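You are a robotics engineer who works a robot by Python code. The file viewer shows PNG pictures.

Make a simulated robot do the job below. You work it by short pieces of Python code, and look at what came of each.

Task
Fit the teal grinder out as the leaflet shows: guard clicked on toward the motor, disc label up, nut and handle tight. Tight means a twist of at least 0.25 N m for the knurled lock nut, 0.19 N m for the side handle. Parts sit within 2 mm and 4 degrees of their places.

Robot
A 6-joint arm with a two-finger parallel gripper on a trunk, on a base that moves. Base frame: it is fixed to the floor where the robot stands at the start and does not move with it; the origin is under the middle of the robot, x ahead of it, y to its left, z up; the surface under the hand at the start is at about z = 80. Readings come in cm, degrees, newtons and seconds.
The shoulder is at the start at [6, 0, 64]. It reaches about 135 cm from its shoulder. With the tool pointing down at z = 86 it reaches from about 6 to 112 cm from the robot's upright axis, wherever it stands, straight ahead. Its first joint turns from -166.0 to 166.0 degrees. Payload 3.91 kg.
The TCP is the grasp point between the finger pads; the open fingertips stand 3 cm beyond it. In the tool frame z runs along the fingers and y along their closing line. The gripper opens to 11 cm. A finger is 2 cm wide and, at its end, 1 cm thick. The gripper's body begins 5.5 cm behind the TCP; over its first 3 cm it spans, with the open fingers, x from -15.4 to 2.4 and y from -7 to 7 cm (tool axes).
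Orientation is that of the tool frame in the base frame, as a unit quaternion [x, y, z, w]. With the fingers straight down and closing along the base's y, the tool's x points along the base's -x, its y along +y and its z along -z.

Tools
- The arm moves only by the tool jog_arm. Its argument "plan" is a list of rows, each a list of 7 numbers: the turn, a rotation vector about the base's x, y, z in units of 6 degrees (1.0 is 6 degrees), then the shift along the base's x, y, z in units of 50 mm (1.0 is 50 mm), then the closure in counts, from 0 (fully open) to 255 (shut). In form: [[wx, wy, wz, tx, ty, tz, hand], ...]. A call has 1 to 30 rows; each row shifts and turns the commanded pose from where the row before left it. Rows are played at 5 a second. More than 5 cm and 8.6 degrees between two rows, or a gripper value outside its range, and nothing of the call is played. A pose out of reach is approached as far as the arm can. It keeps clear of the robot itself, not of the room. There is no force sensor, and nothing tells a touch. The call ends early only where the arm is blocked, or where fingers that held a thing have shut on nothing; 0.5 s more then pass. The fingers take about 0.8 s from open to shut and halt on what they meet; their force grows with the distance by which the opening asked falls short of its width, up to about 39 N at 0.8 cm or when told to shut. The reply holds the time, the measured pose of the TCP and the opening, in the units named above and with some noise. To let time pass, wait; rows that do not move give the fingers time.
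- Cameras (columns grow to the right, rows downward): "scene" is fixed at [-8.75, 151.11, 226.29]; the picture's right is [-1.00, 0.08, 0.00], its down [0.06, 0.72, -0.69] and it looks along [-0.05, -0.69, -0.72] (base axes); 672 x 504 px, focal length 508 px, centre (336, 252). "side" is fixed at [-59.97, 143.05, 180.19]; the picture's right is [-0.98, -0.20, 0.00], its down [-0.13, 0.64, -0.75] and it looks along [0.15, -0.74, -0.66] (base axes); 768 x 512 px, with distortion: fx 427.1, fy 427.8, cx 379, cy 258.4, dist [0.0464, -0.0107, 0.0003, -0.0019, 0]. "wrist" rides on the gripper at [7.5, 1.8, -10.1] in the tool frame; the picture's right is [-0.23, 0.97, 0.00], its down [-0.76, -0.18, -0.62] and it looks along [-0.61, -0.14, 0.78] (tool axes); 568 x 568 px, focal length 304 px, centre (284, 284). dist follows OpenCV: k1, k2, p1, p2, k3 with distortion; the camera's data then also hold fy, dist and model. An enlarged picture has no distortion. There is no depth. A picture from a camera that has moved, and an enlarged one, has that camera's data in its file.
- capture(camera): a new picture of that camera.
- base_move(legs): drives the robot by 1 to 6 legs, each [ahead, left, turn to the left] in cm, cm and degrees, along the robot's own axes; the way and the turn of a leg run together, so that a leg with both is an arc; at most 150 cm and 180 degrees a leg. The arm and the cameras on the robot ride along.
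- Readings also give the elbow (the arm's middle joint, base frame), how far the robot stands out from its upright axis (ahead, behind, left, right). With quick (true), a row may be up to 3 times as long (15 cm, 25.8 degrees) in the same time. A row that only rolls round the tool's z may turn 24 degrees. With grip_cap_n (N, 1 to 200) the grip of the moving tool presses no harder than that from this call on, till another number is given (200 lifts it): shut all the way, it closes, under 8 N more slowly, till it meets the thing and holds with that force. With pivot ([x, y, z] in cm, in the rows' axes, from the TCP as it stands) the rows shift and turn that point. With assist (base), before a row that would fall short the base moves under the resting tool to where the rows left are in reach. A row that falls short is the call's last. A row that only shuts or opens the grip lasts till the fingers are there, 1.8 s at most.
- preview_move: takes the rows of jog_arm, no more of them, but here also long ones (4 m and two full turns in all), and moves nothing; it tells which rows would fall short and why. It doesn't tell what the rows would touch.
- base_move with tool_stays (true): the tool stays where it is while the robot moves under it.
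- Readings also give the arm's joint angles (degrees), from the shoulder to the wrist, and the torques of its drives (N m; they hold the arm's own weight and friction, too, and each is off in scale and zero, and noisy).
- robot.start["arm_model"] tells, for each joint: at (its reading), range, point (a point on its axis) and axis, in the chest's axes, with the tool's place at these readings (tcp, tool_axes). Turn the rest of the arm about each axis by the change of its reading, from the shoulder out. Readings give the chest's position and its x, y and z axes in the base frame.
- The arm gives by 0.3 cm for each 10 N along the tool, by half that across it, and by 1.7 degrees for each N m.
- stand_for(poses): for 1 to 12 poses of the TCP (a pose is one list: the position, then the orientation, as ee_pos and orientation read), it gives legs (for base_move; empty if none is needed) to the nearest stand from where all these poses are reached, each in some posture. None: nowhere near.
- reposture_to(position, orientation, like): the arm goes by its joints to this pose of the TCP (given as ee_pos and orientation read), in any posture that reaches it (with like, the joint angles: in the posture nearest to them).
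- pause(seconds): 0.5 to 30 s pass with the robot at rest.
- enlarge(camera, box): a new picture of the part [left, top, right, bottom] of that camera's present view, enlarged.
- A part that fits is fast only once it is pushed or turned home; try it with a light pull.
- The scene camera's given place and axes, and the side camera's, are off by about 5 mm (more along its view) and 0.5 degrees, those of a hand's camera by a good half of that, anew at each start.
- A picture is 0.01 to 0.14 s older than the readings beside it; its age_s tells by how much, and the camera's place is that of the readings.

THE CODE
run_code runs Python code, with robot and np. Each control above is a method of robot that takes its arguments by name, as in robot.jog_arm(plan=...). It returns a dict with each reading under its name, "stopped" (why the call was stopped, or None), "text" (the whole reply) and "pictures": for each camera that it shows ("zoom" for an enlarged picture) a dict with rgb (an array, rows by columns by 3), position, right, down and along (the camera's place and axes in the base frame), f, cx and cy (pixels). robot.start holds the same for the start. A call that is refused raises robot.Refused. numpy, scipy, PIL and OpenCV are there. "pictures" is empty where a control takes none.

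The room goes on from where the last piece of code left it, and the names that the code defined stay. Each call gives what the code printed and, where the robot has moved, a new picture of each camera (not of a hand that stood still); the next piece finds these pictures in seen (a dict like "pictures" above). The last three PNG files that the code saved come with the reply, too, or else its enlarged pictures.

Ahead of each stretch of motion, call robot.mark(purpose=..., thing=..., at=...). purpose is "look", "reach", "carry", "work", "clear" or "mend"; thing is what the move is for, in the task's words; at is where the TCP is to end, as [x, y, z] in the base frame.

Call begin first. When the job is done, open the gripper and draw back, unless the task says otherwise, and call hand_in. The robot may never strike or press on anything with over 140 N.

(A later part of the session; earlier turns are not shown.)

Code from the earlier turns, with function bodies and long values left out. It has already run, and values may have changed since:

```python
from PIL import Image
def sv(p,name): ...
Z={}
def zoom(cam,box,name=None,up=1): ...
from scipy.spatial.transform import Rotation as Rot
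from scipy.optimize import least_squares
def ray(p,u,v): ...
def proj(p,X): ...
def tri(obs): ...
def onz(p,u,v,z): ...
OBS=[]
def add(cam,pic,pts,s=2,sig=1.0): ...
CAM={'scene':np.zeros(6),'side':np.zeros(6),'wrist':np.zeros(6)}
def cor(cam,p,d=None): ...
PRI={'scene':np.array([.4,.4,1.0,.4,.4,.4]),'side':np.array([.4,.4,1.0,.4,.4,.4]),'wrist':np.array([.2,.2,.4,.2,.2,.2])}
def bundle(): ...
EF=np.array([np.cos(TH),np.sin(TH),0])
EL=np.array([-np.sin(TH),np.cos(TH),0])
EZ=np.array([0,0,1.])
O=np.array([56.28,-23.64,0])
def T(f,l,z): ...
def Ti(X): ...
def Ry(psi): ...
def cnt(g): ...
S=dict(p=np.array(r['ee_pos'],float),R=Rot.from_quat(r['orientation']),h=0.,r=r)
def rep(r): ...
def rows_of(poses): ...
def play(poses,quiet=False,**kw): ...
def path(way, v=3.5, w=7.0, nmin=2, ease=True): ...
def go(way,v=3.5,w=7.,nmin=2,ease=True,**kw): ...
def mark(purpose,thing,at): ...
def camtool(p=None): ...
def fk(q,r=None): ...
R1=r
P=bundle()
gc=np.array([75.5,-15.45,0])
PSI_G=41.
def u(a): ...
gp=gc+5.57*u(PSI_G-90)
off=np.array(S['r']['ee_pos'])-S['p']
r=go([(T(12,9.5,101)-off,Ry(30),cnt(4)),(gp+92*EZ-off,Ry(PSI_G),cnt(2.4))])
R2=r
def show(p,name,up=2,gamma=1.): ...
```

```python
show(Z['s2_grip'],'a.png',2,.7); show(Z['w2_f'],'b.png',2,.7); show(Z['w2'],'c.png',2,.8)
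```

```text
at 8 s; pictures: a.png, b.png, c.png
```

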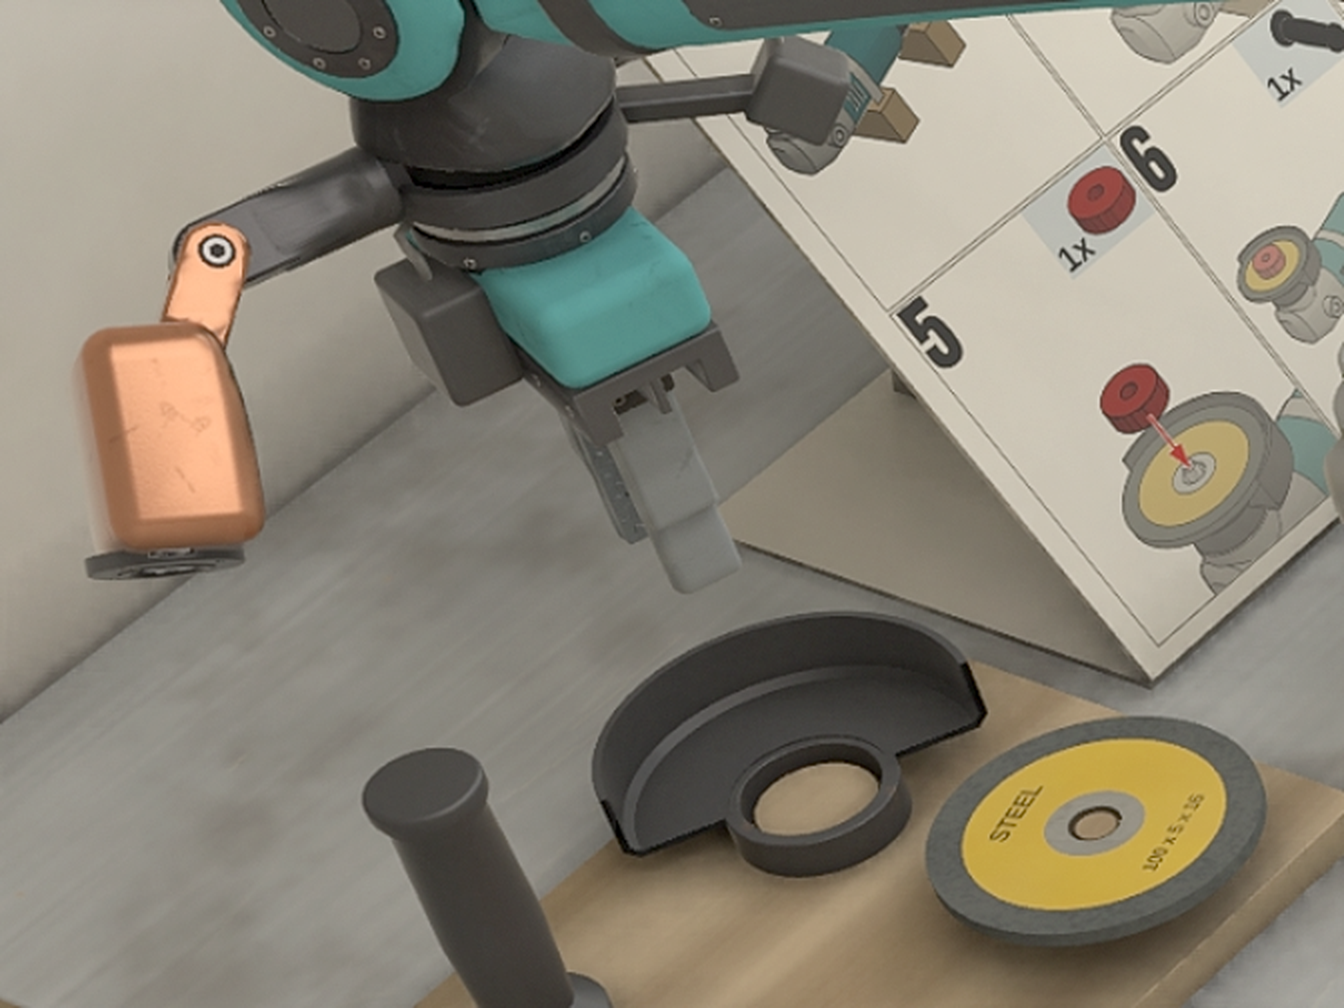

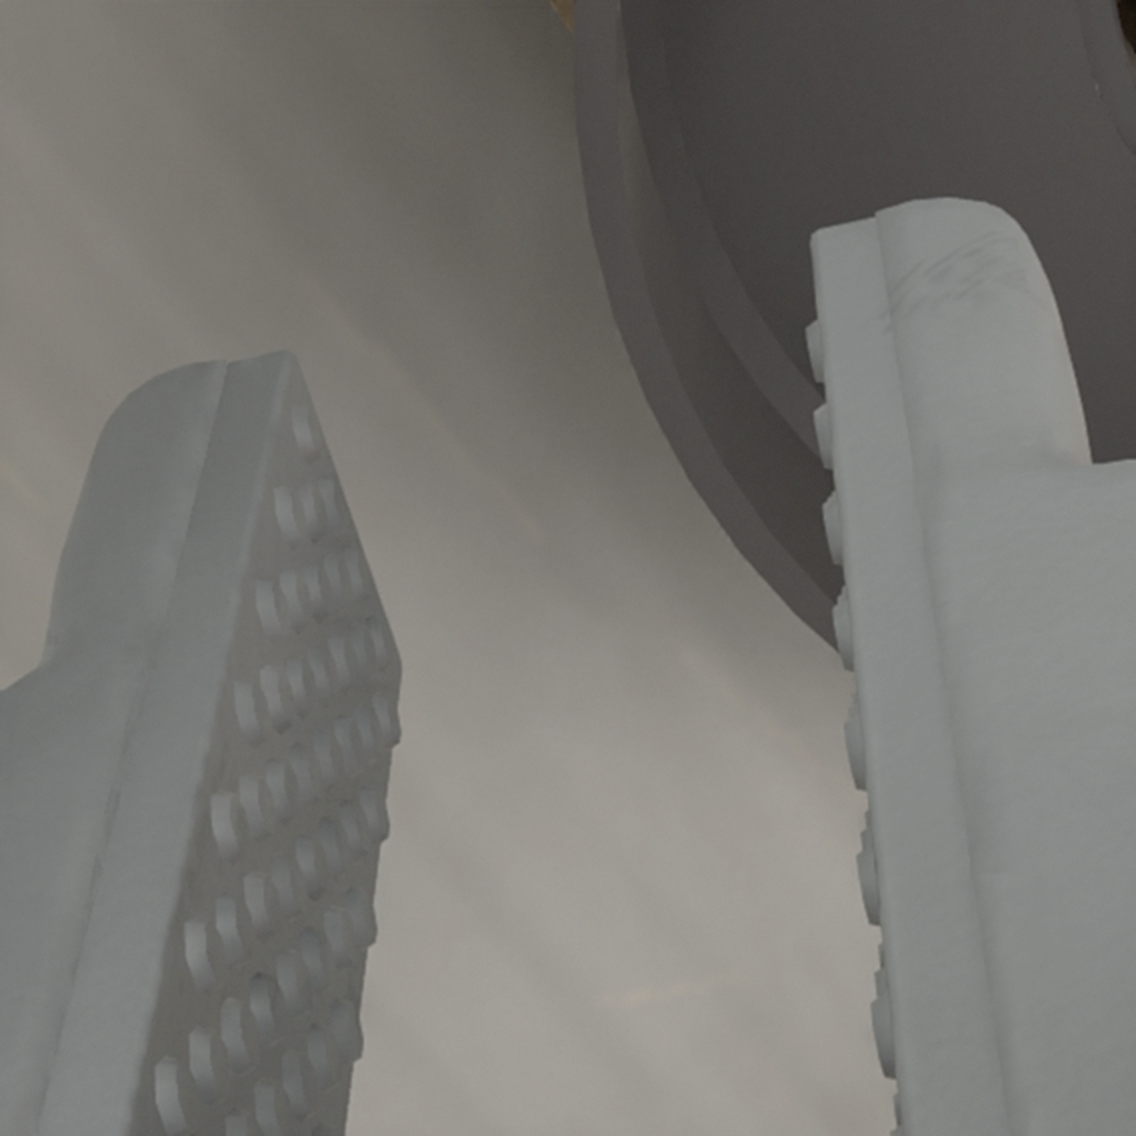

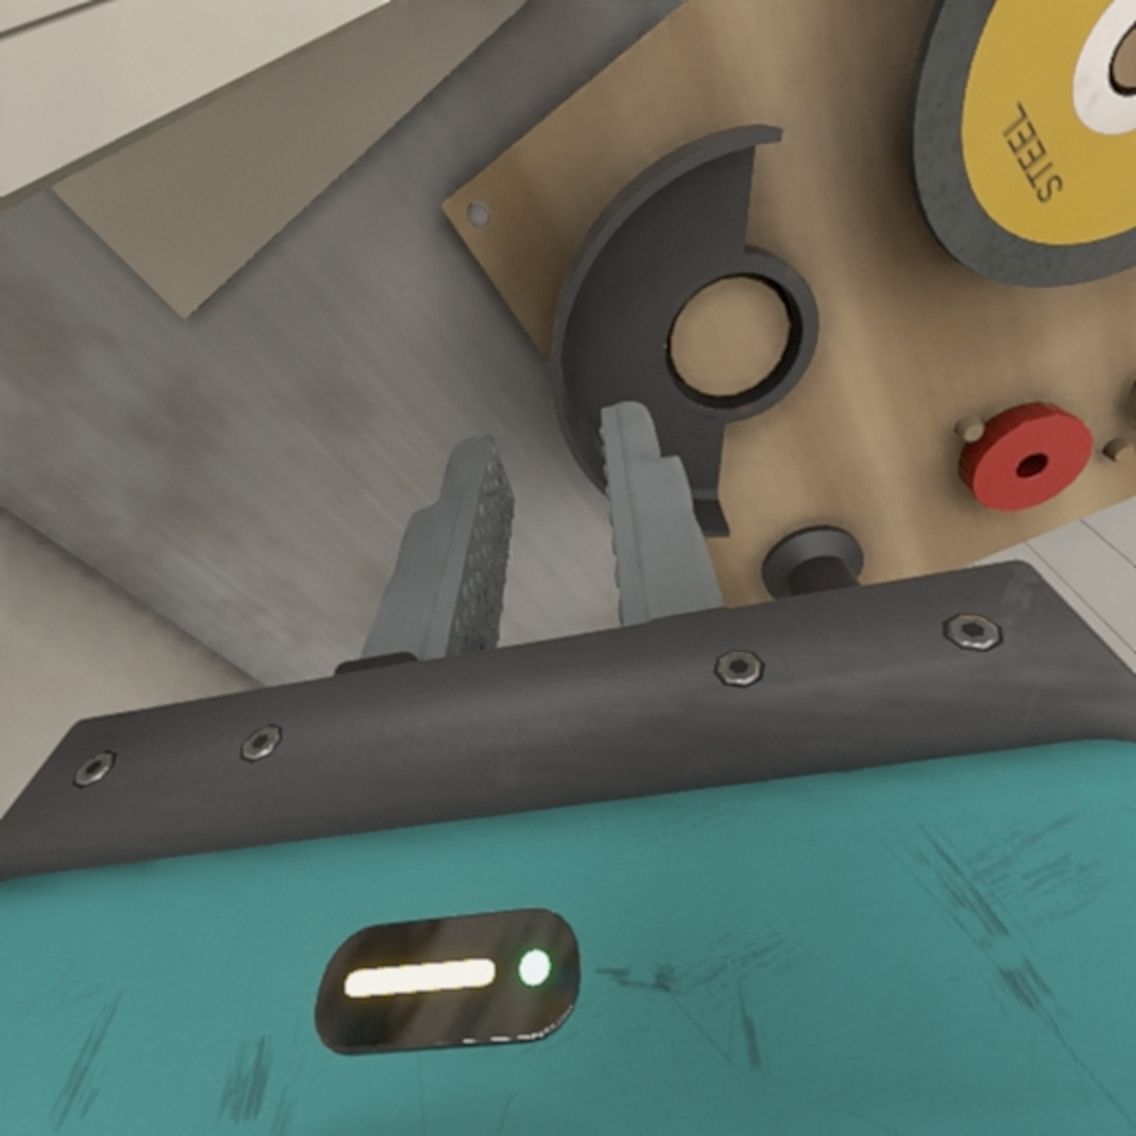

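```python
ST={0:robot.start,1:R1,2:R2}
NOM_R=np.array([[-0.2280,0.9737,-0.0004],[-0.7622,-0.1789,-0.6222],[-0.6059,-0.1417,0.7829]]).T
U_,_,V_=np.linalg.svd(NOM_R);NOM_R=Rot.from_matrix(U_@V_);NOM_P=np.array([7.5,1.8,-10.1])
OB=[]
for c,p,n,uu,vv,s in OBS:
    st=1 if (p is Z['w1_head'] or p is Z['w1_parts']) else 0
    if n not in('gc','peg'): OB.append((c,p,n,uu,vv,s,st))
def ad(cam,pic,st,pts,s=2,sig=1.0):
    for n,(uu,vv) in pts.items(): OB.append((cam,pic,n,uu/s,vv/s,sig,st))
ad('wrist',Z['w_gr'],0,dict(F_Rf=(793,477),F_Rb=(797,695),j56=(797,896),j67=(465,815),j78=(110,726)))
ad('wrist',Z['w1_fL'],1,dict(F_Lf=(799,226),F_Lb=(958,588)),sig=2); ad('wrist',Z['w1_fR'],1,dict(F_Rf=(222,237)),sig=2)
ad('wrist',Z['w2_f'],2,dict(F_Lf=(292,349),F_Lb=(402,662),F_Rf=(811,232)),sig=1.6)
ad('wrist',Z['w1_leaf'],1,dict(j5=(1077,633),j15=(993,957),j56=(820,488),j67=(514,313),j78=(135,96),j2367=(291,648),lBL=(1101,630)),sig=.7)
ad('side',Z['d_parts'],0,dict(j5=(1310,312)));ad('scene',Z['s_parts2'],0,dict(j5=(1045,192)))
ad('scene',Z['s_head'],0,dict(j2367=(223,146)));ad('side',Z['d_head'],0,dict(j2367=(470,41)))
ad('side',Z['d2_grip'],2,dict(j15=(1116,458),T_cu=(387,197),T_a=(748,266)));ad('scene',Z['s2_grip'],2,dict(j15=(889,314),T_cu=(215,249),T_a=(586,237)))
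ad('side',Z['d1_grip'],1,dict(T_cu=(382,254),T_a=(706,389),T_s4=(801,551),T_s3=(821,523),T_s2=(869,467),T_s1=(888,441)))
ad('side',Z['d_grip'],0,dict(T_cu=(421,287),T_a=(578,378)),s=1.5);ad('scene',Z['s_grip'],0,dict(T_cu=(324,354),T_a=(546,440)),s=1.5)
ad('wrist',Z['w2'],2,dict(T_s1=(95,768),T_s2=(261,742),T_s3=(739,667),T_s4=(973,631),st=(188,317)),sig=.7)
ad('wrist',Z['w2_r'],2,dict(nut=(840,697)));ad('wrist',Z['w2_guard'],2,dict(gR=(919,87),gL=(790,1071)))
K=dict(scene=CAM['scene'].copy(),side=CAM['side'].copy(),mount=np.zeros(6),fin=np.array([1.,.05,3.]));DS={};PT={}
def rpose(r): return np.array(r['ee_pos'],float),Rot.from_quat(r['orientation'])
def tpose(st,d=None):
    p,R=rpose(ST[st]);d=DS.get(st,np.zeros(6)) if d is None else d
    return p+d[:3],Rot.from_rotvec(np.radians(d[3:]))*R
def wcam(pic,pose=None,m=None):
    m=K['mount'] if m is None else m
    p,R=pose if pose is not None else (np.zeros(3),Rot.identity())
    M=(R*Rot.from_rotvec(np.radians(m[3:]))*NOM_R).as_matrix();q=dict(pic)
    q['position']=p+R.apply(NOM_P+m[:3]);q['right'],q['down'],q['along']=M.T
    return q
LEVEL=[['bLt','bNt','bRt'],['bLb','bNb','bRb','f1','f2','r1','r2'],['gL','gR']]
def bundle2(verbose=True):
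    names=sorted({o[2] for o in OB if not o[2].startswith('F_')});sts=sorted({o[6] for o in OB})
    for n in names:
        if n not in PT:
            ob=[]
            for c,p,nn,uu,vv,s,st in OB:
                if nn!=n: continue
                q=wcam(p,tpose(st)) if c=='wrist' else cor(c,p,K[c])
                if n.startswith('T_'):
                    tp,tR=tpose(st);q=dict(q);q['position']=tR.inv().apply(q['position']-tp)
                    for k in('right','down','along'): q[k]=tR.inv().apply(q[k])
                ob.append((q,uu,vv))
            PT[n]=tri(ob)[0]
    def un(x):
        k=dict(scene=x[:6],side=x[6:12],mount=x[12:18],fin=x[18:21]);i=21+6*len(sts)
        return k,dict(zip(sts,x[21:i].reshape(-1,6))),dict(zip(names,x[i:].reshape(-1,3)))
    def f(x):
        k,ds,pt=un(x);po={s:tpose(s,ds[s]) for s in sts};cache={};r=[]
        for c,p,n,uu,vv,s,st in OB:
            if id(p) not in cache: cache[id(p)]=wcam(p,po[st],k['mount']) if c=='wrist' else cor(c,p,k[c])
            if n.startswith('F_'):
                a,b,cc=k['fin'];X=np.array([a if n[3]=='f' else -a,(ST[st]['finger_gap']/2+b)*(1 if n[2]=='R' else -1),cc])
            else: X=pt[n]
            if n[:2] in('F_','T_'): X=po[st][0]+po[st][1].apply(X)
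            r.append((proj(cache[id(p)],X)-[uu,vv])/s)
        r+=[k['scene']/PRI['scene'],k['side']/PRI['side'],k['mount']/[.25,.25,.25,.25,.25,.25],(k['fin']-[1,.05,3])/[.08,.05,.04]]
        r+=[ds[s]/[.12,.12,.12,.15,.15,.15] for s in sts]
        for L in LEVEL:
            z=np.array([pt[n][2] for n in L]);r.append((z-z.mean())/.03)
        return np.concatenate(r)
    x0=np.concatenate([K['scene'],K['side'],K['mount'],K['fin']]+[DS.get(s,np.zeros(6)) for s in sts]+[PT[n] for n in names])
    s=least_squares(f,x0,loss='soft_l1',f_scale=2.,max_nfev=25)
    k,ds,pt=un(s.x);K.update(k);DS.update(ds);PT.update(pt);CAM['scene'],CAM['side']=K['scene'],K['side']
    e=np.linalg.norm(s.fun[:2*len(OB)].reshape(-1,2),axis=1)
    print('rms',np.sqrt(np.mean(e**2)),[(OB[i][0],OB[i][2],OB[i][6],round(e[i],1)) for i in np.argsort(-e)[:6]])
    print(K);print(DS)
    sd=np.sqrt(np.diag(np.linalg.inv(s.jac.T@s.jac)));print('sd mount',sd[12:18])
bundle2()
for n in PT: print(n,PT[n],Ti(PT[n]))
```

```text
rms 0.549831929989575 [('side', 'bNt', 0, np.float64(1.6)), ('scene', 'sp', 0, np.float64(1.5)), ('scene', 'r2', 0, np.float64(1.2)), ('wrist', 'lBL', 1, np.float64(1.2)), ('side', 'bRt', 0, np.float64(1.0)), ('wrist', 'bNt', 1, np.float64(1.0))]
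{'scene': array([ 0.1 ,  0.15,  0.55,  0.47, -0.14, -0.25]), 'side': array([ 0.01, -0.24, -0.23,  0.38,  0.22, -0.17]), 'mount': array([-0.6 ,  0.13, -0.17,  0.04, -0.15,  0.13]), 'fin': array([0.96, 0.08, 3.  ])}
{0: array([ 0.04, -0.02,  0.07,  0.04, -0.06,  0.01]), 1: array([-0.02,  0.04,  0.03, -0.05,  0.11, -0.02]), 2: array([-0.01, -0.02, -0.11,  0.04, -0.04, -0.11])}
sd mount [0.04 0.04 0.07 0.14 0.14 0.1 ]
T_a [  0.3    3.23 -10.51] [-61.98  -3.75 -10.51]
T_cu [ -8.64   1.1  -13.75] [-68.76  -9.95 -13.75]
T_s1 [ 2.14 -4.79 -6.23] [-56.48  -9.86  -6.23]
T_s2 [ 2.12 -2.69 -6.21] [-57.51  -8.03  -6.21]
T_s3 [ 2.27  2.52 -6.33] [-59.91  -3.41  -6.33]
T_s4 [ 2.24  4.62 -6.3 ] [-60.96  -1.59  -6.3 ]
bLb [88.02 -4.65 79.91] [18.5  32.03 79.91]
bLt [88.04 -4.66 81.15] [18.52 32.03 81.15]
bNb [70.64  4.98 79.9 ] [-1.37 31.99 79.9 ]
bNt [70.66  5.   81.14] [-1.36 32.02 81.14]
bRb [ 59.49 -15.06  79.92] [-1.37  9.05 79.92]
bRt [ 59.5  -15.08  81.15] [-1.35  9.05 81.15]
disc [ 66.13 -11.34  83.89] [ 2.62 15.54 83.89]
f1 [ 49.81 -28.41  79.9 ] [-3.34 -7.32 79.9 ]
f2 [ 48.35 -31.06  79.9 ] [ -3.32 -10.35  79.9 ]
f3 [ 49.83 -28.44  84.07] [-3.31 -7.33 84.07]
f4 [ 48.35 -31.09  84.07] [ -3.31 -10.36  84.07]
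fl [70.04  0.03 82.3 ] [ 0.51 27.37 82.3 ]
gL [ 80.84 -12.31  84.95] [15.95 21.84 84.95]
gR [ 71.26 -18.04  84.95] [10.37 12.18 84.95]
hole [ 52.51 -22.94  86.88] [-3.64 -1.22 86.88]
htop [82.31 -6.02 91.26] [14.17 28.05 91.26]
j15 [ 73.23 -26.48  92.29] [16.19  5.76 92.29]
j2367 [ 63.62 -44.23  92.19] [ 16.42 -14.42  92.19]
j5 [ 67.44 -23.27  80.95] [ 9.58  5.75 80.95]
j56 [ 62.57 -32.12  81.11] [ 9.62 -4.35 81.11]
j67 [ 57.78 -40.94  81.01] [  9.72 -14.38  81.01]
j78 [ 52.87 -49.77  81.07] [  9.73 -24.49  81.07]
lBL [ 67.63 -22.31  80.32] [ 9.27  6.68 80.32]
lTL [ 80.84 -29.72 106.4 ] [ 24.41   6.63 106.4 ]
nut [74.55 -2.77 82.37] [ 5.82 27.12 82.37]
r1 [ 44.62 -37.8   79.9 ] [ -3.3  -18.04  79.9 ]
r2 [ 43.14 -40.42  79.88] [ -3.32 -21.06  79.88]
r3 [ 44.64 -37.77  84.62] [ -3.3  -18.01  84.62]
r4 [ 43.12 -40.48  84.59] [ -3.31 -21.11  84.59]
screw [70.97  3.95 81.2 ] [-0.58 31.25 81.2 ]
sp [ 56.83 -23.91  94.45] [ 0.61  0.03 94.45]
st [ 84.43 -31.57  80.01] [28.45  6.76 80.01]
at 8 s; pictures: none, as the robot has not moved
```

```python
import inspect
from scipy.ndimage import map_coordinates, gaussian_filter
from PIL import ImageDraw
EXTRA=[lambda pt:(pt['T_s1']*[1,-1,1]-pt['T_s4'])/.01, lambda pt:(pt['T_s2']*[1,-1,1]-pt['T_s3'])/.01, lambda pt:(pt['T_s2']-pt['T_s1'])[[0,2]]/.01]
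def bundle2(verbose=True):
    names=sorted({o[2] for o in OB if not o[2].startswith('F_')});sts=sorted({o[6] for o in OB})
    for n in names:
        if n not in PT:
            ob=[]
            for c,p,nn,uu,vv,s,st in OB:
                if nn!=n: continue
                q=wcam(p,tpose(st)) if c=='wrist' else cor(c,p,K[c])
                if n.startswith('T_'):
                    tp,tR=tpose(st);q=dict(q);q['position']=tR.inv().apply(q['position']-tp)
                    for k in('right','down','along'): q[k]=tR.inv().apply(q[k])
                ob.append((q,uu,vv))
            PT[n]=tri(ob)[0]
    def un(x):
        k=dict(scene=x[:6],side=x[6:12],mount=x[12:18],fin=x[18:21]);i=21+6*len(sts)
        return k,dict(zip(sts,x[21:i].reshape(-1,6))),dict(zip(names,x[i:].reshape(-1,3)))
    def f(x):
        k,ds,pt=un(x);po={s:tpose(s,ds[s]) for s in sts};cache={};r=[]
        for c,p,n,uu,vv,s,st in OB:
            if id(p) not in cache: cache[id(p)]=wcam(p,po[st],k['mount']) if c=='wrist' else cor(c,p,k[c])
            if n.startswith('F_'):
                a,b,cc=k['fin'];X=np.array([a if n[3]=='f' else -a,(ST[st]['finger_gap']/2+b)*(1 if n[2]=='R' else -1),cc])
            else: X=pt[n]
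            if n[:2] in('F_','T_'): X=po[st][0]+po[st][1].apply(X)
            r.append((proj(cache[id(p)],X)-[uu,vv])/s)
        r+=[k['scene']/PRI['scene'],k['side']/PRI['side'],k['mount']/[.3,.3,.3,.3,.3,.3],(k['fin']-[1,.05,3])/[.08,.05,.04]]
        r+=[ds[s]/[.12,.12,.12,.15,.15,.15] for s in sts]+[e(pt) for e in EXTRA]
        for L in LEVEL:
            z=np.array([pt[n][2] for n in L]);r.append((z-z.mean())/.03)
        return np.concatenate(r)
    x0=np.concatenate([K['scene'],K['side'],K['mount'],K['fin']]+[DS.get(s,np.zeros(6)) for s in sts]+[PT[n] for n in names])
    s=least_squares(f,x0,loss='soft_l1',f_scale=2.,max_nfev=25)
    k,ds,pt=un(s.x);K.update(k);DS.update(ds);PT.update(pt);CAM['scene'],CAM['side']=K['scene'],K['side']
    e=np.linalg.norm(s.fun[:2*len(OB)].reshape(-1,2),axis=1)
    print('rms',np.sqrt(np.mean(e**2)),[(OB[i][0],OB[i][2],OB[i][6],round(float(e[i]),1)) for i in np.argsort(-e)[:6]])
    print(K);print(DS)
    sd=np.sqrt(np.diag(np.linalg.inv(s.jac.T@s.jac)));print('sd mount',sd[12:18])
bundle2()
for n in ['sp','hole','gL','gR','disc','nut','fl','htop','bNt','bRt','f1','r2','f3','r4','T_s1','T_s2']: print(n,PT[n],Ti(PT[n]))
def basis(n):
    n=np.asarray(n,float);n=n/np.linalg.norm(n);a=np.array([1.,0,0]) if abs(n[2])>.7 else np.array([0,0,1.])
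    a=a-n*(a@n);a/=np.linalg.norm(a);return a,np.cross(n,a),n
def circ(c,r,ang,n=(0,0,1)):
    a,b,n=basis(n);t=np.radians(np.asarray(ang,float))[:,None];return np.asarray(c)+r*(np.cos(t)*a+np.sin(t)*b)
def edges(q,c,r,ang,n=(0,0,1),w=5,pol=0,sm=1.,thr=1.):
    img=gaussian_filter(q['rgb'].astype(float),(sm,sm,0));ang=np.asarray(ang,float)
    x=proj(q,circ(c,r,ang,n));tg=proj(q,circ(c,r,ang+.5,n))-x;nn=np.stack([tg[:,1],-tg[:,0]],1);nn/=np.linalg.norm(nn,axis=1)[:,None]
    nn*=np.sign(((proj(q,circ(c,r*1.02,ang,n))-x)*nn).sum(1))[:,None]
    s=np.arange(-w,w+.01,.2);out=[]
    for xi,ni in zip(x,nn):
        pp=xi+s[:,None]*ni
        if pp.min()<1 or pp[:,0].max()>img.shape[1]-2 or pp[:,1].max()>img.shape[0]-2: continue
        x0,y0=np.maximum(np.floor(pp.min(0)).astype(int)-4,0);x1,y1=np.ceil(pp.max(0)).astype(int)+4
        v=np.stack([map_coordinates(img[y0:y1,x0:x1,k],[pp[:,1]-.5-y0,pp[:,0]-.5-x0],order=3,mode='nearest') for k in range(3)],1);g=np.gradient(v,.2,axis=0)
        g=np.linalg.norm(g,axis=1)/1.73 if pol==0 else pol*g.mean(1)
        i=int(np.argmax(g))
        if 1<i<len(s)-2 and g[i]>thr: out.append(pp[i])
    return np.array(out).reshape(-1,2)
def onplane(q,uv,c,n=(0,0,1)):
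    uv=np.asarray(uv,float).reshape(-1,2);n=np.asarray(n,float)
    d=np.array(q['along'])+np.outer((uv[:,0]-q['cx'])/q['f'],q['right'])+np.outer((uv[:,1]-q['cy'])/q['f'],q['down'])
    return q['position']+d*(((np.asarray(c)-q['position'])@n)/(d@n))[:,None]
def fitc(q,c,r,ang=np.arange(0,360,4),n=(0,0,1),w=6,pol=0,free='r',it=3,pts=None,thr=1.):
    # free 'r': height fixed; free 'z': radius fixed
    a,b,n=basis(n);c=np.array(c,float)
    for k in range(it):
        uv=np.asarray(pts,float) if (pts is not None and k==0) else edges(q,c,r,ang,n,w if k==0 else min(w,2.5),pol,thr=thr)
        def un(x): return c+x[0]*a+x[1]*b+(x[2]*n if free=='z' else 0),r+(x[2] if free=='r' else 0)
        def f(x):
            cc,rr=un(x);return np.linalg.norm(onplane(q,uv,cc,n)-cc,axis=1)-rr
        s=least_squares(f,np.zeros(3));s=least_squares(f,s.x,loss='cauchy',f_scale=.015);c,r=un(s.x)
    return c,r,uv,float(np.median(np.abs(s.fun)))
def overlay(q,name,circles=(),pts=(),P3=(),up=2,gamma=.75):
    a=(255*(q['rgb']/255.)**gamma).astype(np.uint8);im=Image.fromarray(a);im=im.resize((int(im.width*up),int(im.height*up)),Image.LANCZOS);d=ImageDraw.Draw(im)
    for cc in circles:
        for x in proj(q,circ(cc[0],cc[1],np.arange(0,360,5),cc[2] if len(cc)>2 else (0,0,1)))*up: d.ellipse([x[0]-1,x[1]-1,x[0]+1,x[1]+1],fill=(0,255,0))
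    for x in pts: x=np.array(x)*up;d.ellipse([x[0]-1,x[1]-1,x[0]+1,x[1]+1],fill=(255,0,255))
    for X in P3: x=proj(q,X)*up;d.ellipse([x[0]-3,x[1]-3,x[0]+3,x[1]+3],outline=(0,255,255))
    im.save(name)
q=wcam(Z['w2_guard'],tpose(2));zt=PT['gL'][2]
g0=(PT['gL']+PT['gR'])/2
ca,ra,uva,e=fitc(q,g0,5.7,pts=np.array([(921,70),(350,660),(362,770),(410,885),(470,965),(790,1079),(730,1078)])/2,it=1);print('outer top',ca,ra,e)
for zz in (2.2,2.3,2.4):
    cb,rb,uvb,e=fitc(q,g0-[0,0,zz],2.1,pts=np.array([(830,427),(972,555),(775,763),(631,630),(700,476),(925,695)])/2,w=3);print('ring inner',cb,rb,e)
print(onplane(q,np.array([(853,113),(826,382),(779,786),(762,961)])/2,[0,0,zt-2.3]))
overlay(q,'a.png',[(ca,ra),(cb,rb)],uvb)
q=wcam(Z['w1_head'],tpose(1))
c1,r1,uv1,e=fitc(q,PT['sp'],.37,pts=np.array([(635,768),(684,818),(625,888),(579,835)])/2,w=2);print('sp top',c1,r1,e)
for zz in (2.0,2.2,2.4):
    c2,r2,uv2,e=fitc(q,PT['sp']-[0,0,zz],1.9,pts=np.array([(620,502),(816,730),(550,1032),(356,790),(440,590),(730,950)])/2,w=2,thr=.5);print('collar',c2,r2,e)
overlay(q,'b.png',[(c1,r1),(c2,r2)],np.vstack([uv1,uv2]))
```

```text
rms 0.5755283834365024 [('scene', 'sp', 0, 1.6), ('side', 'bNt', 0, 1.5), ('wrist', 'lBL', 1, 1.2), ('scene', 'r2', 0, 1.1), ('wrist', 'F_Rb', 0, 1.1), ('side', 'T_s2', 1, 1.1)]
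{'scene': array([ 0.08,  0.11,  0.54,  0.46, -0.13, -0.21]), 'side': array([ 0.01, -0.23, -0.21,  0.38,  0.21, -0.14]), 'mount': array([-0.6 ,  0.15, -0.18,  0.08, -0.15,  0.19]), 'fin': array([0.96, 0.08, 3.  ])}
{0: array([ 0.03, -0.  ,  0.06,  0.07, -0.07,  0.01]), 1: array([-0.02,  0.04,  0.03, -0.04,  0.12, -0.01]), 2: array([-0.01, -0.03, -0.1 ,  0.02, -0.05, -0.09])}
sd mount [0.04 0.03 0.07 0.1  0.14 0.09]
sp [ 56.82 -23.92  94.49] [ 0.61  0.02 94.49]
hole [ 52.5  -22.95  86.91] [-3.64 -1.24 86.91]
gL [ 80.84 -12.34  84.99] [15.96 21.81 84.99]
gR [ 71.26 -18.06  84.99] [10.38 12.16 84.99]
disc [ 66.13 -11.37  83.92] [ 2.64 15.51 83.92]
nut [74.56 -2.82 82.4 ] [ 5.85 27.09 82.4 ]
fl [70.05 -0.01 82.33] [ 0.54 27.34 82.33]
htop [82.31 -6.06 91.29] [14.19 28.02 91.29]
bNt [70.68  4.96 81.17] [-1.33 31.99 81.17]
bRt [ 59.5  -15.1   81.18] [-1.33  9.03 81.18]
f1 [ 49.8  -28.42  79.94] [-3.34 -7.33 79.94]
r2 [ 43.12 -40.42  79.92] [ -3.34 -21.06  79.92]
f3 [ 49.82 -28.44  84.1 ] [-3.31 -7.34 84.1 ]
r4 [ 43.1  -40.47  84.62] [ -3.33 -21.12  84.62]
T_s1 [ 2.27 -4.61 -6.34] [-56.44  -9.64  -6.34]
T_s2 [ 2.27 -2.53 -6.34] [-57.46  -7.82  -6.34]
outer top [ 76.04 -15.16  84.99] 5.714103789278106 0.0023660335069148886
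ring inner [ 76.   -15.27  82.79] 2.1216707638233174 0.006699002560980549
ring inner [ 76.02 -15.23  82.69] 2.132687092484191 0.006733512167235389
ring inner [ 76.03 -15.19  82.59] 2.143643712213468 0.006537496516172858
[[ 71.56 -17.88  82.69]
 [ 73.78 -16.53  82.69]
 [ 78.12 -13.97  82.69]
 [ 80.51 -12.51  82.69]]
sp top [ 56.84 -23.92  94.49] 0.4005578499216527 0.002668136448944064
collar [ 56.79 -23.99  92.49] 1.9250121122420683 0.003049275184459743
collar [ 56.81 -23.95  92.29] 1.9409928317531557 0.0030336904225976014
collar [ 56.84 -23.92  92.09] 1.9569979144253844 0.0030986510813073576
at 8 s; pictures: a.png, b.png
```

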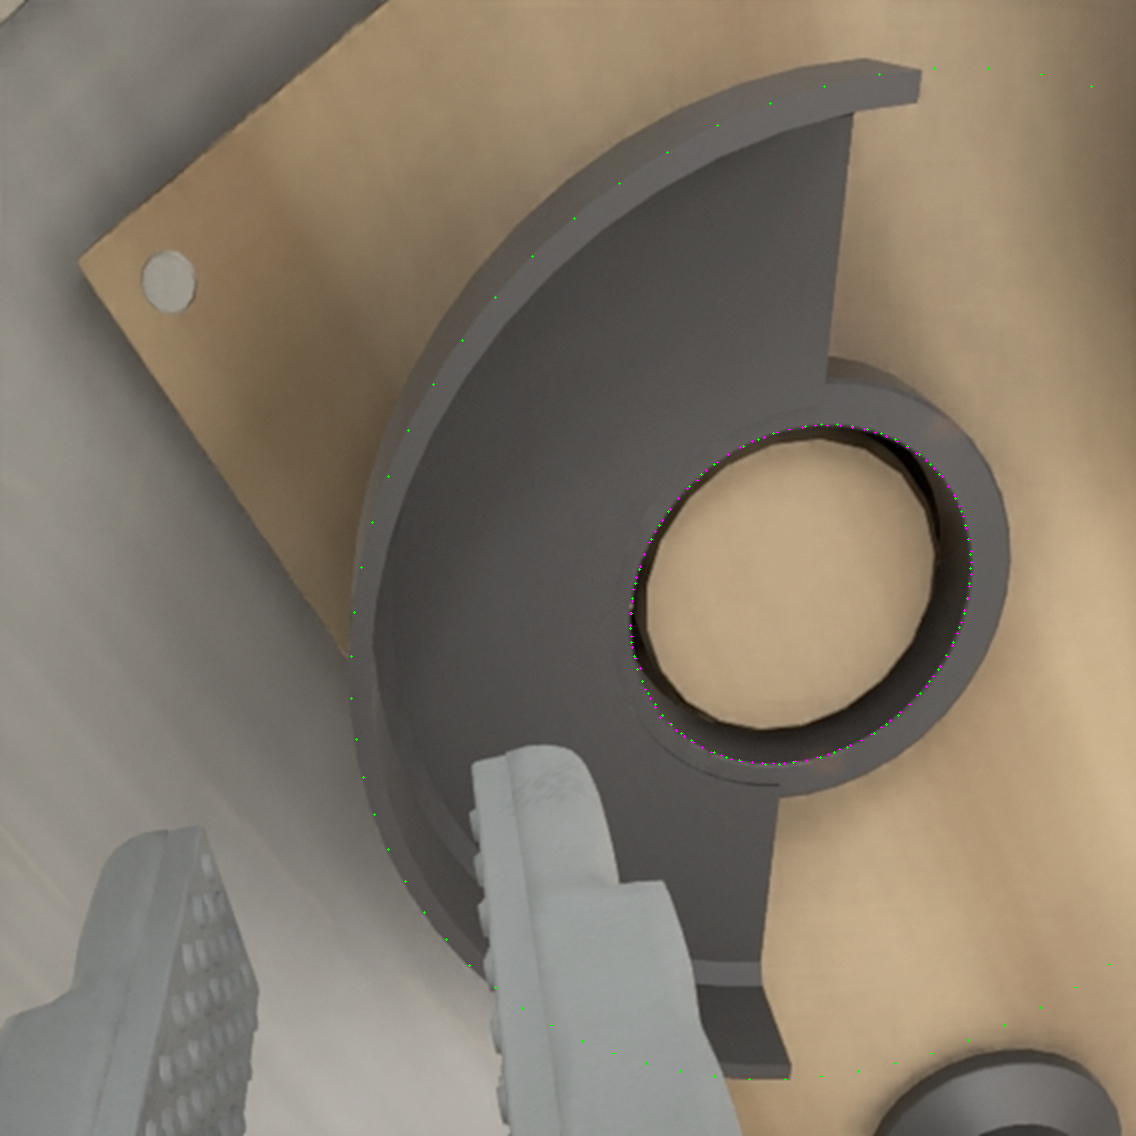

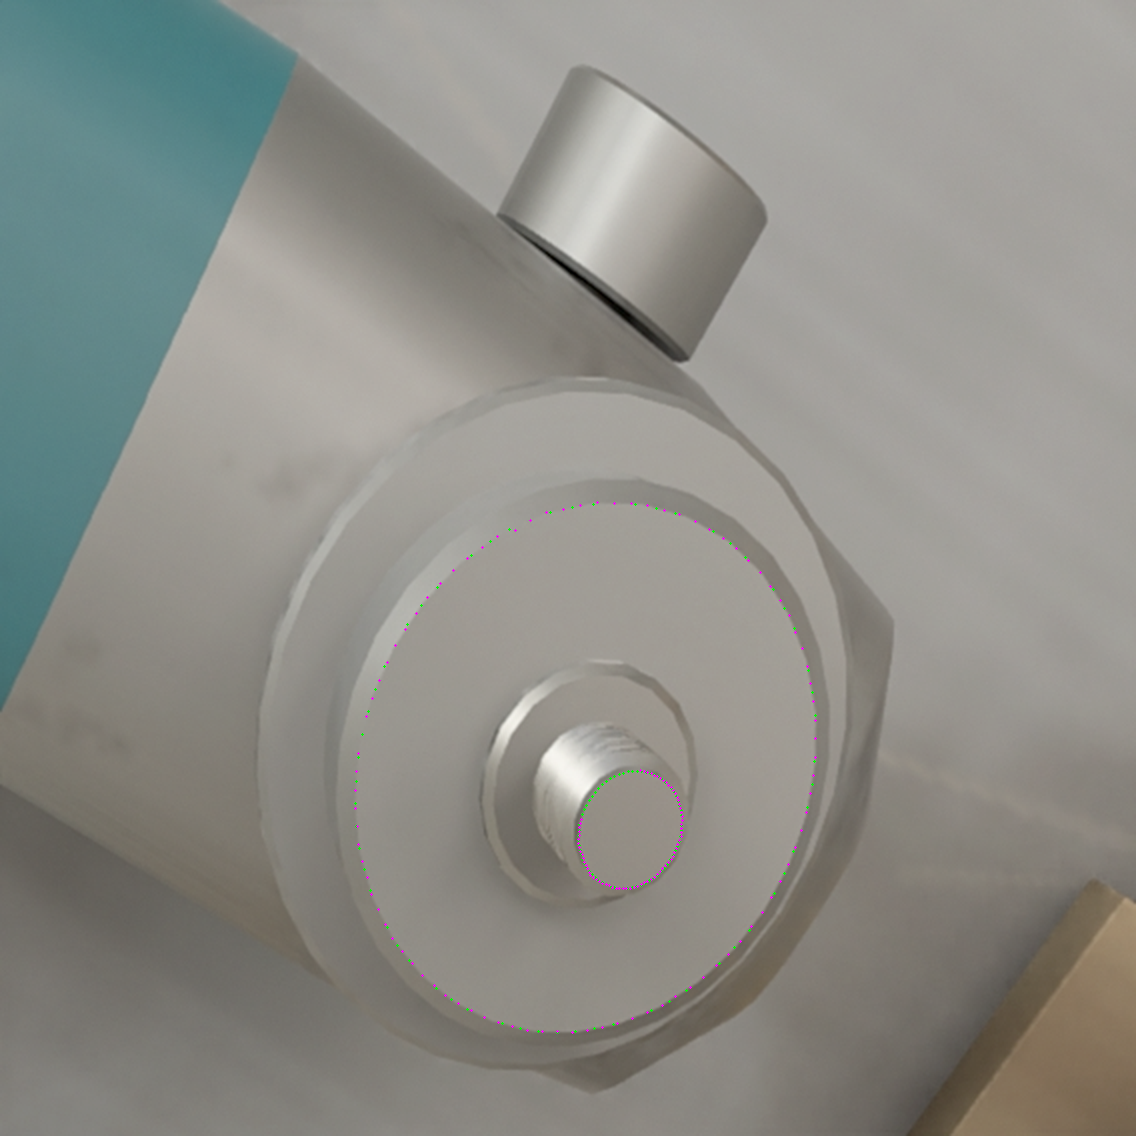

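```python
SP=np.array([56.83,-23.92,0.])
q=cor('side',Z['d_head'])
overlay(q,'a.png',[(SP+94.49*EZ,.4),(SP+92.1*EZ,1.95),(SP+92.3*EZ,.8),(SP+90.5*EZ,2.1),(SP+90.5*EZ,2.55)])
def setoff(pose):
    S['dp']=pose[0]-S['p'];S['dR']=pose[1]*S['R'].inv();print('offset',S['dp'],np.degrees(S['dR'].as_rotvec()))
def W(p,R,h): return (np.asarray(p,float)-S['dp'],S['dR'].inv()*R,h)
setoff(tpose(2))
gc=np.array([76.04,-15.17,0]);gp=gc+5.53*u(PSI_G-90)
mark('reach','guard',gp+86.05*EZ)
ps=path([W(gp+89*EZ,Ry(PSI_G),cnt(2.)),W(gp+86.05*EZ,Ry(PSI_G),cnt(1.4))],v=1.5)
r=play(ps+[(ps[-1][0],ps[-1][1],255.)]);ST[3]=r
Z['w3']=zoom('wrist',[200,20,540,360]);show(Z['w3'],'b.png',2,.65)
Z['d3']=zoom('side',[122,130,197,180]);show(Z['d3'],'c.png',1.5,.7)
```

```text
offset [-0.19  0.13 -0.  ] [ 0.05  0.21 -0.13]
t 9.8 stop None pos [79.7, -19.29, 86.21] err [-0.16  0.19  0.16] roterr [-0.02  0.06  0.35] gap 0.12
   q [14.7, 17.4, 0.0, 90.2, 0.1, 72.1, -56.1] tau [-1.39, -33.23, 2.53, -21.86, 0.57, -0.53, -0.14]
at 10 s; pictures: scene, wrist, side, a.png, b.png, c.png
```

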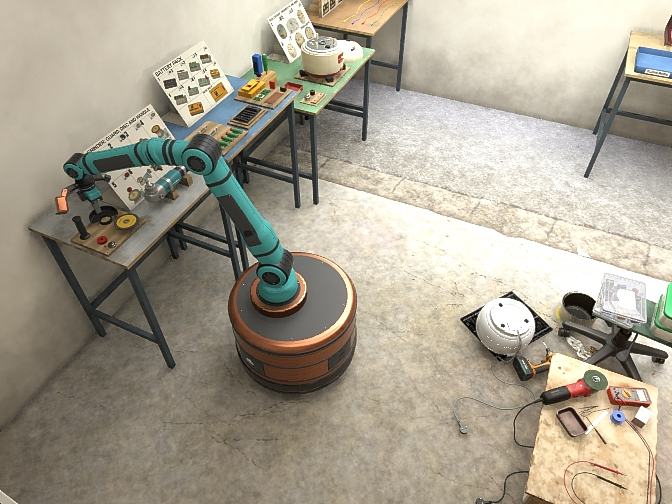

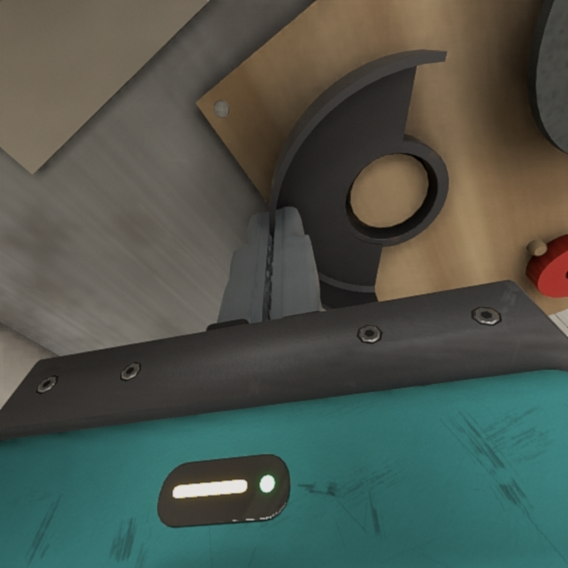

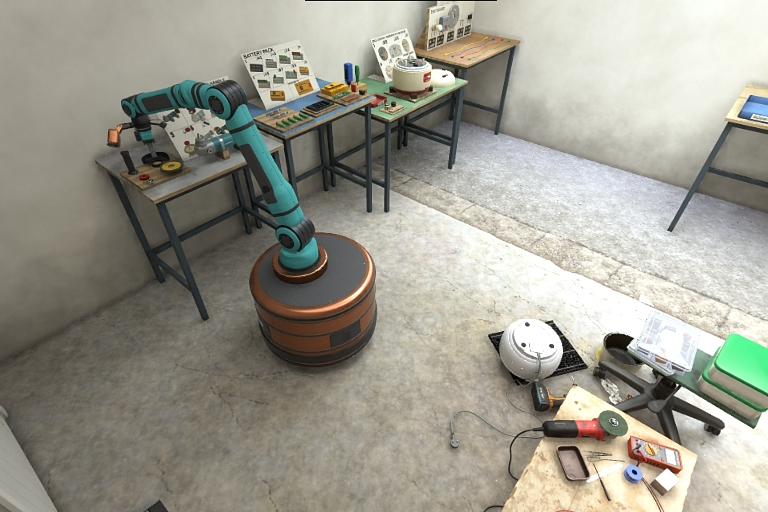

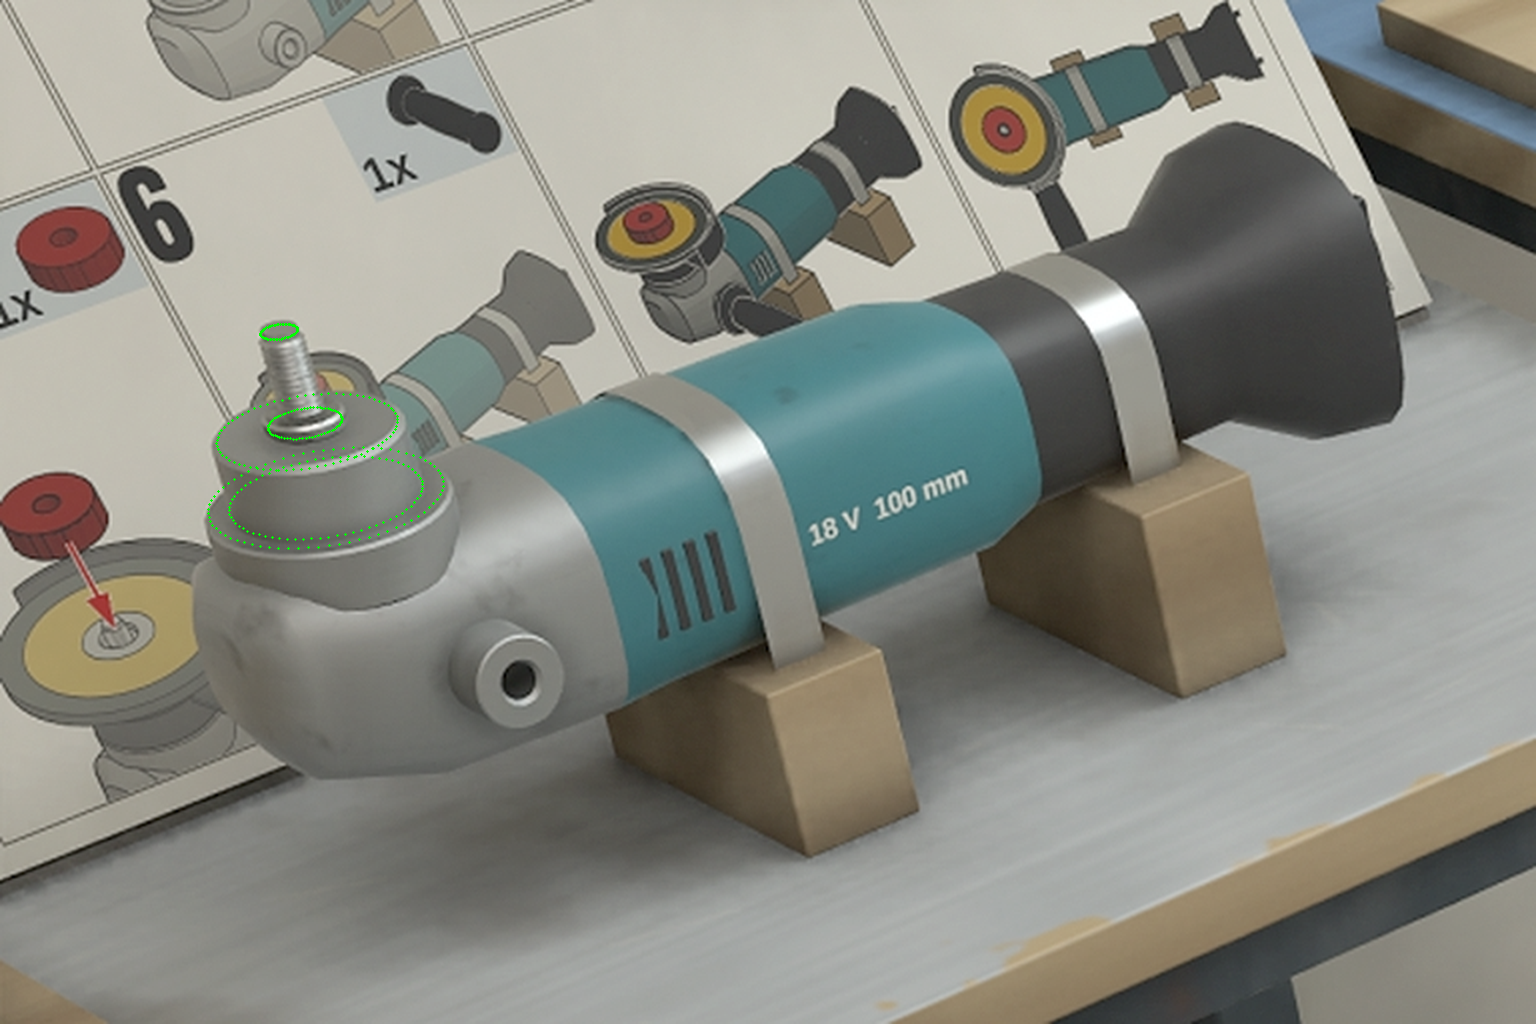

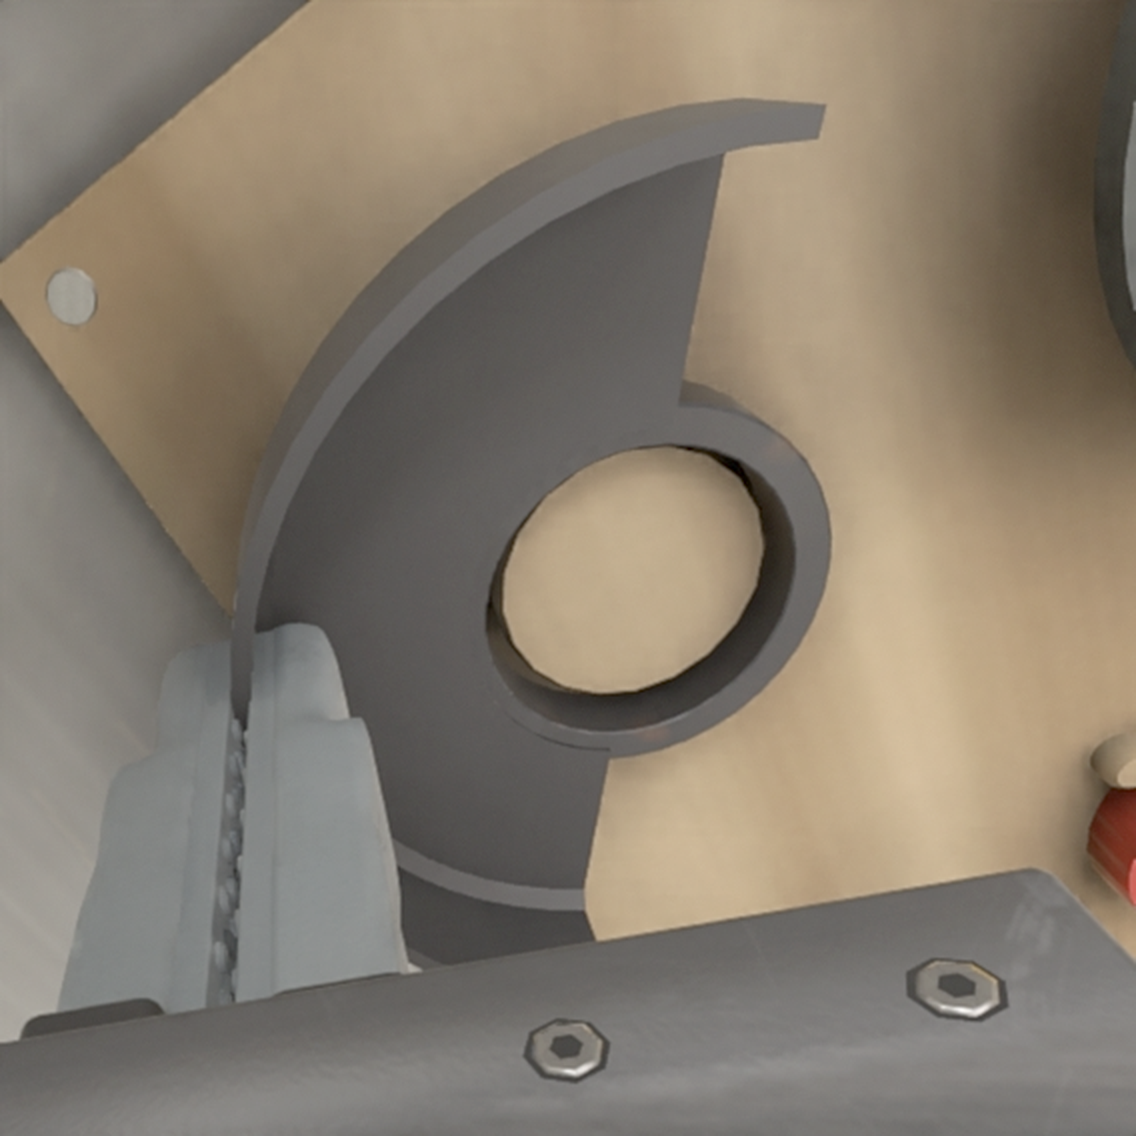

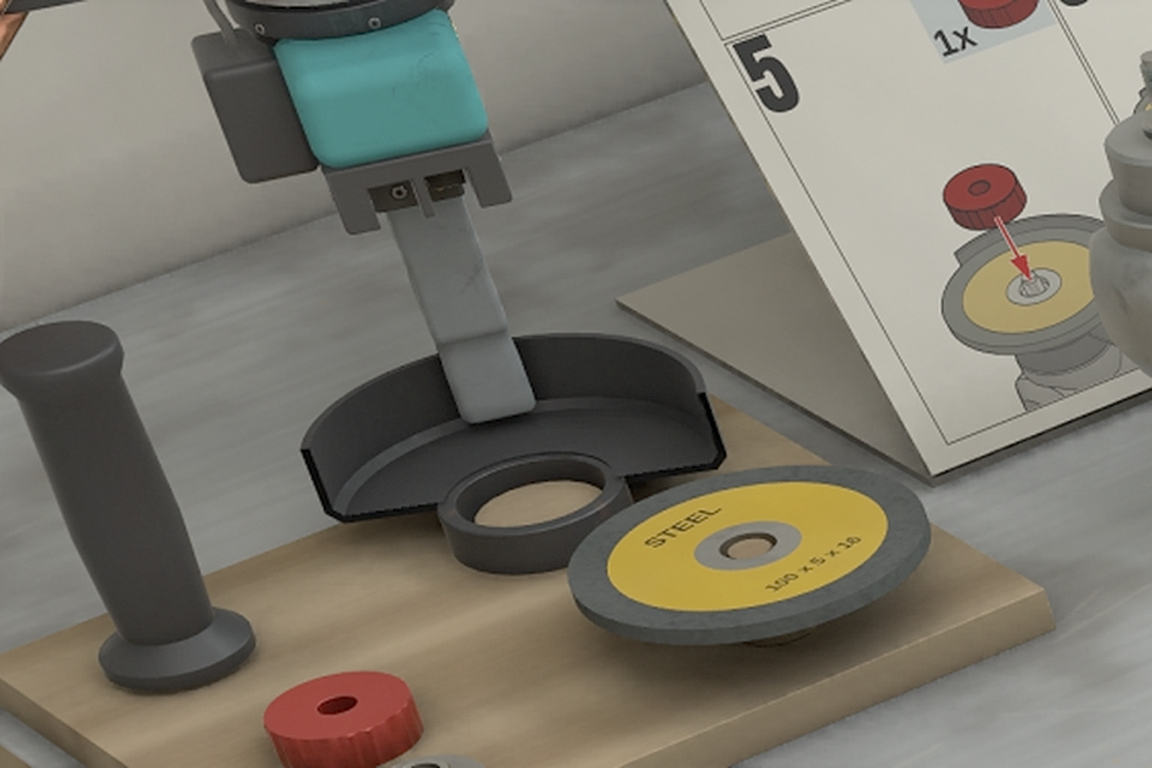

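```python
def boxpts(x,y,z,d=1.):
    g=[np.linspace(a,b,max(2,int(np.ceil(abs(b-a)/d))+1)) for a,b in(x,y,z)];return np.stack(np.meshgrid(*g),-1).reshape(-1,3)
def handpts(gap):
    g=gap/2
    return dict(fing=np.vstack([boxpts((-1.1,1.1),(s*g,s*(g+1)),(0,3)) for s in(1,-1)]+[boxpts((-1.2,1.2),(s*g,s*(g+2)),(-5.5,.8)) for s in(1,-1)]),
      body=boxpts((-2.6,2.6),(-7,7),(-10.5,-5.5)),hous=np.vstack([boxpts((-15.8,-8),(-4.5,4.5),(-14.5,-5.5)),boxpts((-8,-2.6),(-3,3),(-14.5,-6.5))]),cam=boxpts((6.3,10),(0,3.8),(-13.5,-9.5)),wrist=boxpts((-4.5,4.5),(-4.5,4.5),(-26,-10.5),1.5))
def dbox(X,lo,hi): return np.linalg.norm(np.maximum(np.maximum(np.array(lo)-X,X-np.array(hi)),0),axis=1)
def dcyl(X,c,r,z0,z1): return np.hypot(np.maximum(np.hypot(X[:,0]-c[0],X[:,1]-c[1])-r,0),np.maximum(np.maximum(z0-X[:,2],X[:,2]-z1),0))
def dleaf(X):
    a=np.array([15.14,0,26.08]);L=np.linalg.norm(a);a/=L;n=np.array([-a[2],0,a[0]]);Y=X-[9.27,0,80.32]
    return dbox(np.stack([Y@a,Y[:,1],Y@n],1),[0,-35.6,-.4],[L,6.7,0])
OBST=dict(leaf=dleaf,table=lambda X:dbox(X,[-14,-38,77],[42,34,79.95]),board=lambda X:dbox(X,[-1.35,9,80],[18.5,32,81.17]),motor=lambda X:dbox(X,[-3,-28,80],[4.2,3.3,90.3]),
 head=lambda X:np.minimum(dcyl(X,(.61,0),2.7,88,92.2),dcyl(X,(.61,0),.5,92,94.5)),handle=lambda X:dcyl(X,(14.19,28.02),1.9,81,91.3),disc=lambda X:dcyl(X,(2.64,15.51),5,83.4,83.92),nut=lambda X:dcyl(X,(5.85,27.09),2,81,82.4),wall=lambda X:dbox(X,[42,-100,0],[50,100,300]))
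def clear(poses,held=None,gap=None,lim=3.):
    out={}
    for i,(p,R,h) in enumerate(poses):
        H=handpts(gap if gap is not None else 11*(1-h/255))
        if held is not None: H['held']=held
        for k,X in H.items():
            X=(S['dR']*R).apply(X)+p+S['dp']-O;X=np.stack([X@EF,X@EL,X[:,2]],1)
            for o,fn in OBST.items():
                d=float(fn(X).min())
                if d<min(lim,out.get((k,o),(99,))[0]): out[(k,o)]=(round(d,1),i)
    print(len(poses),'rows; near:',out)
def gpose(c,z,psi,h=255.):
    p=np.array(c,float)+5.53*u(psi-90);p[2]=z;return W(p,Ry(psi),h)
a=np.arange(0,360,10)
GH=np.vstack([circ([0,5.53,4.9],2.55,a),circ([0,5.53,3.7],5.7,np.arange(190,371,10)),circ([0,5.53,1.05],5.7,np.arange(190,371,10))])
ps=path([gpose(gc,89,41),gpose(T(9,15,0),97.5,33),gpose(T(3,5.5,0),101,0),gpose(SP,100.3,-19),gpose(SP,97.7,-19)],v=3,w=6)
clear(ps,GH,.3)
for p,R,h in ps: print(Ti(p+S['dp']+R.apply([0,5.53,4.88])))
```

```text
16 rows; near: {('fing', 'board'): (2.6, 0), ('hous', 'handle'): (2.2, 0), ('cam', 'leaf'): (2.7, 0), ('wrist', 'leaf'): (2.7, 1), ('held', 'table'): (2.0, 0), ('held', 'board'): (0.7, 0), ('body', 'leaf'): (1.9, 3), ('hous', 'leaf'): (2.0, 9), ('held', 'head'): (0.6, 15), ('held', 'motor'): (2.5, 15)}
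[13.16 17.   81.92]
[13.16 17.01 84.12]
[12.61 16.84 87.07]
[11.21 16.16 89.96]
[ 9.56 15.29 92.13]
[ 8.2  14.52 93.27]
[ 7.   13.2  94.21]
[ 5.87 11.38 95.  ]
[ 4.81  9.32 95.61]
[ 3.84  7.23 95.99]
[ 2.94  5.36 96.12]
[ 1.83  3.22 96.05]
[ 0.81  1.09 95.85]
[ 0.56  0.03 95.48]
[ 0.62  0.03 93.77]
[ 0.62  0.03 92.82]
at 10 s; pictures: none, as the robot has not moved
```

```python
mark('carry','guard',gpose(SP,95.3,-19)[0]+S['dp'])
r=play(ps);ST[4]=r
Z['w4']=zoom('wrist',[325,115,465,255]);show(Z['w4'],'a.png',2,.75)
Z['w4b']=zoom('wrist',[0,0,568,568])
Z['d4']=zoom('side',[180,118,234,154]);show(Z['d4'],'b.png',1.5,.7)
Z['s4']=zoom('scene',[120,150,184,198]);show(Z['s4'],'c.png',1.5,.7)
```

```text
t 13.5 stop None pos [55.13, -29.19, 98.11] err [-0.09  0.09  0.41] roterr [ 0.2  -0.28 -0.01] gap 0.12
   q [30.8, -2.5, 0.0, 102.1, 0.3, 80.0, -12.1] tau [-1.99, -18.81, 1.83, -21.26, 0.14, -0.31, -0.18]
at 13 s; pictures: scene, wrist, side, a.png, b.png, c.png
```

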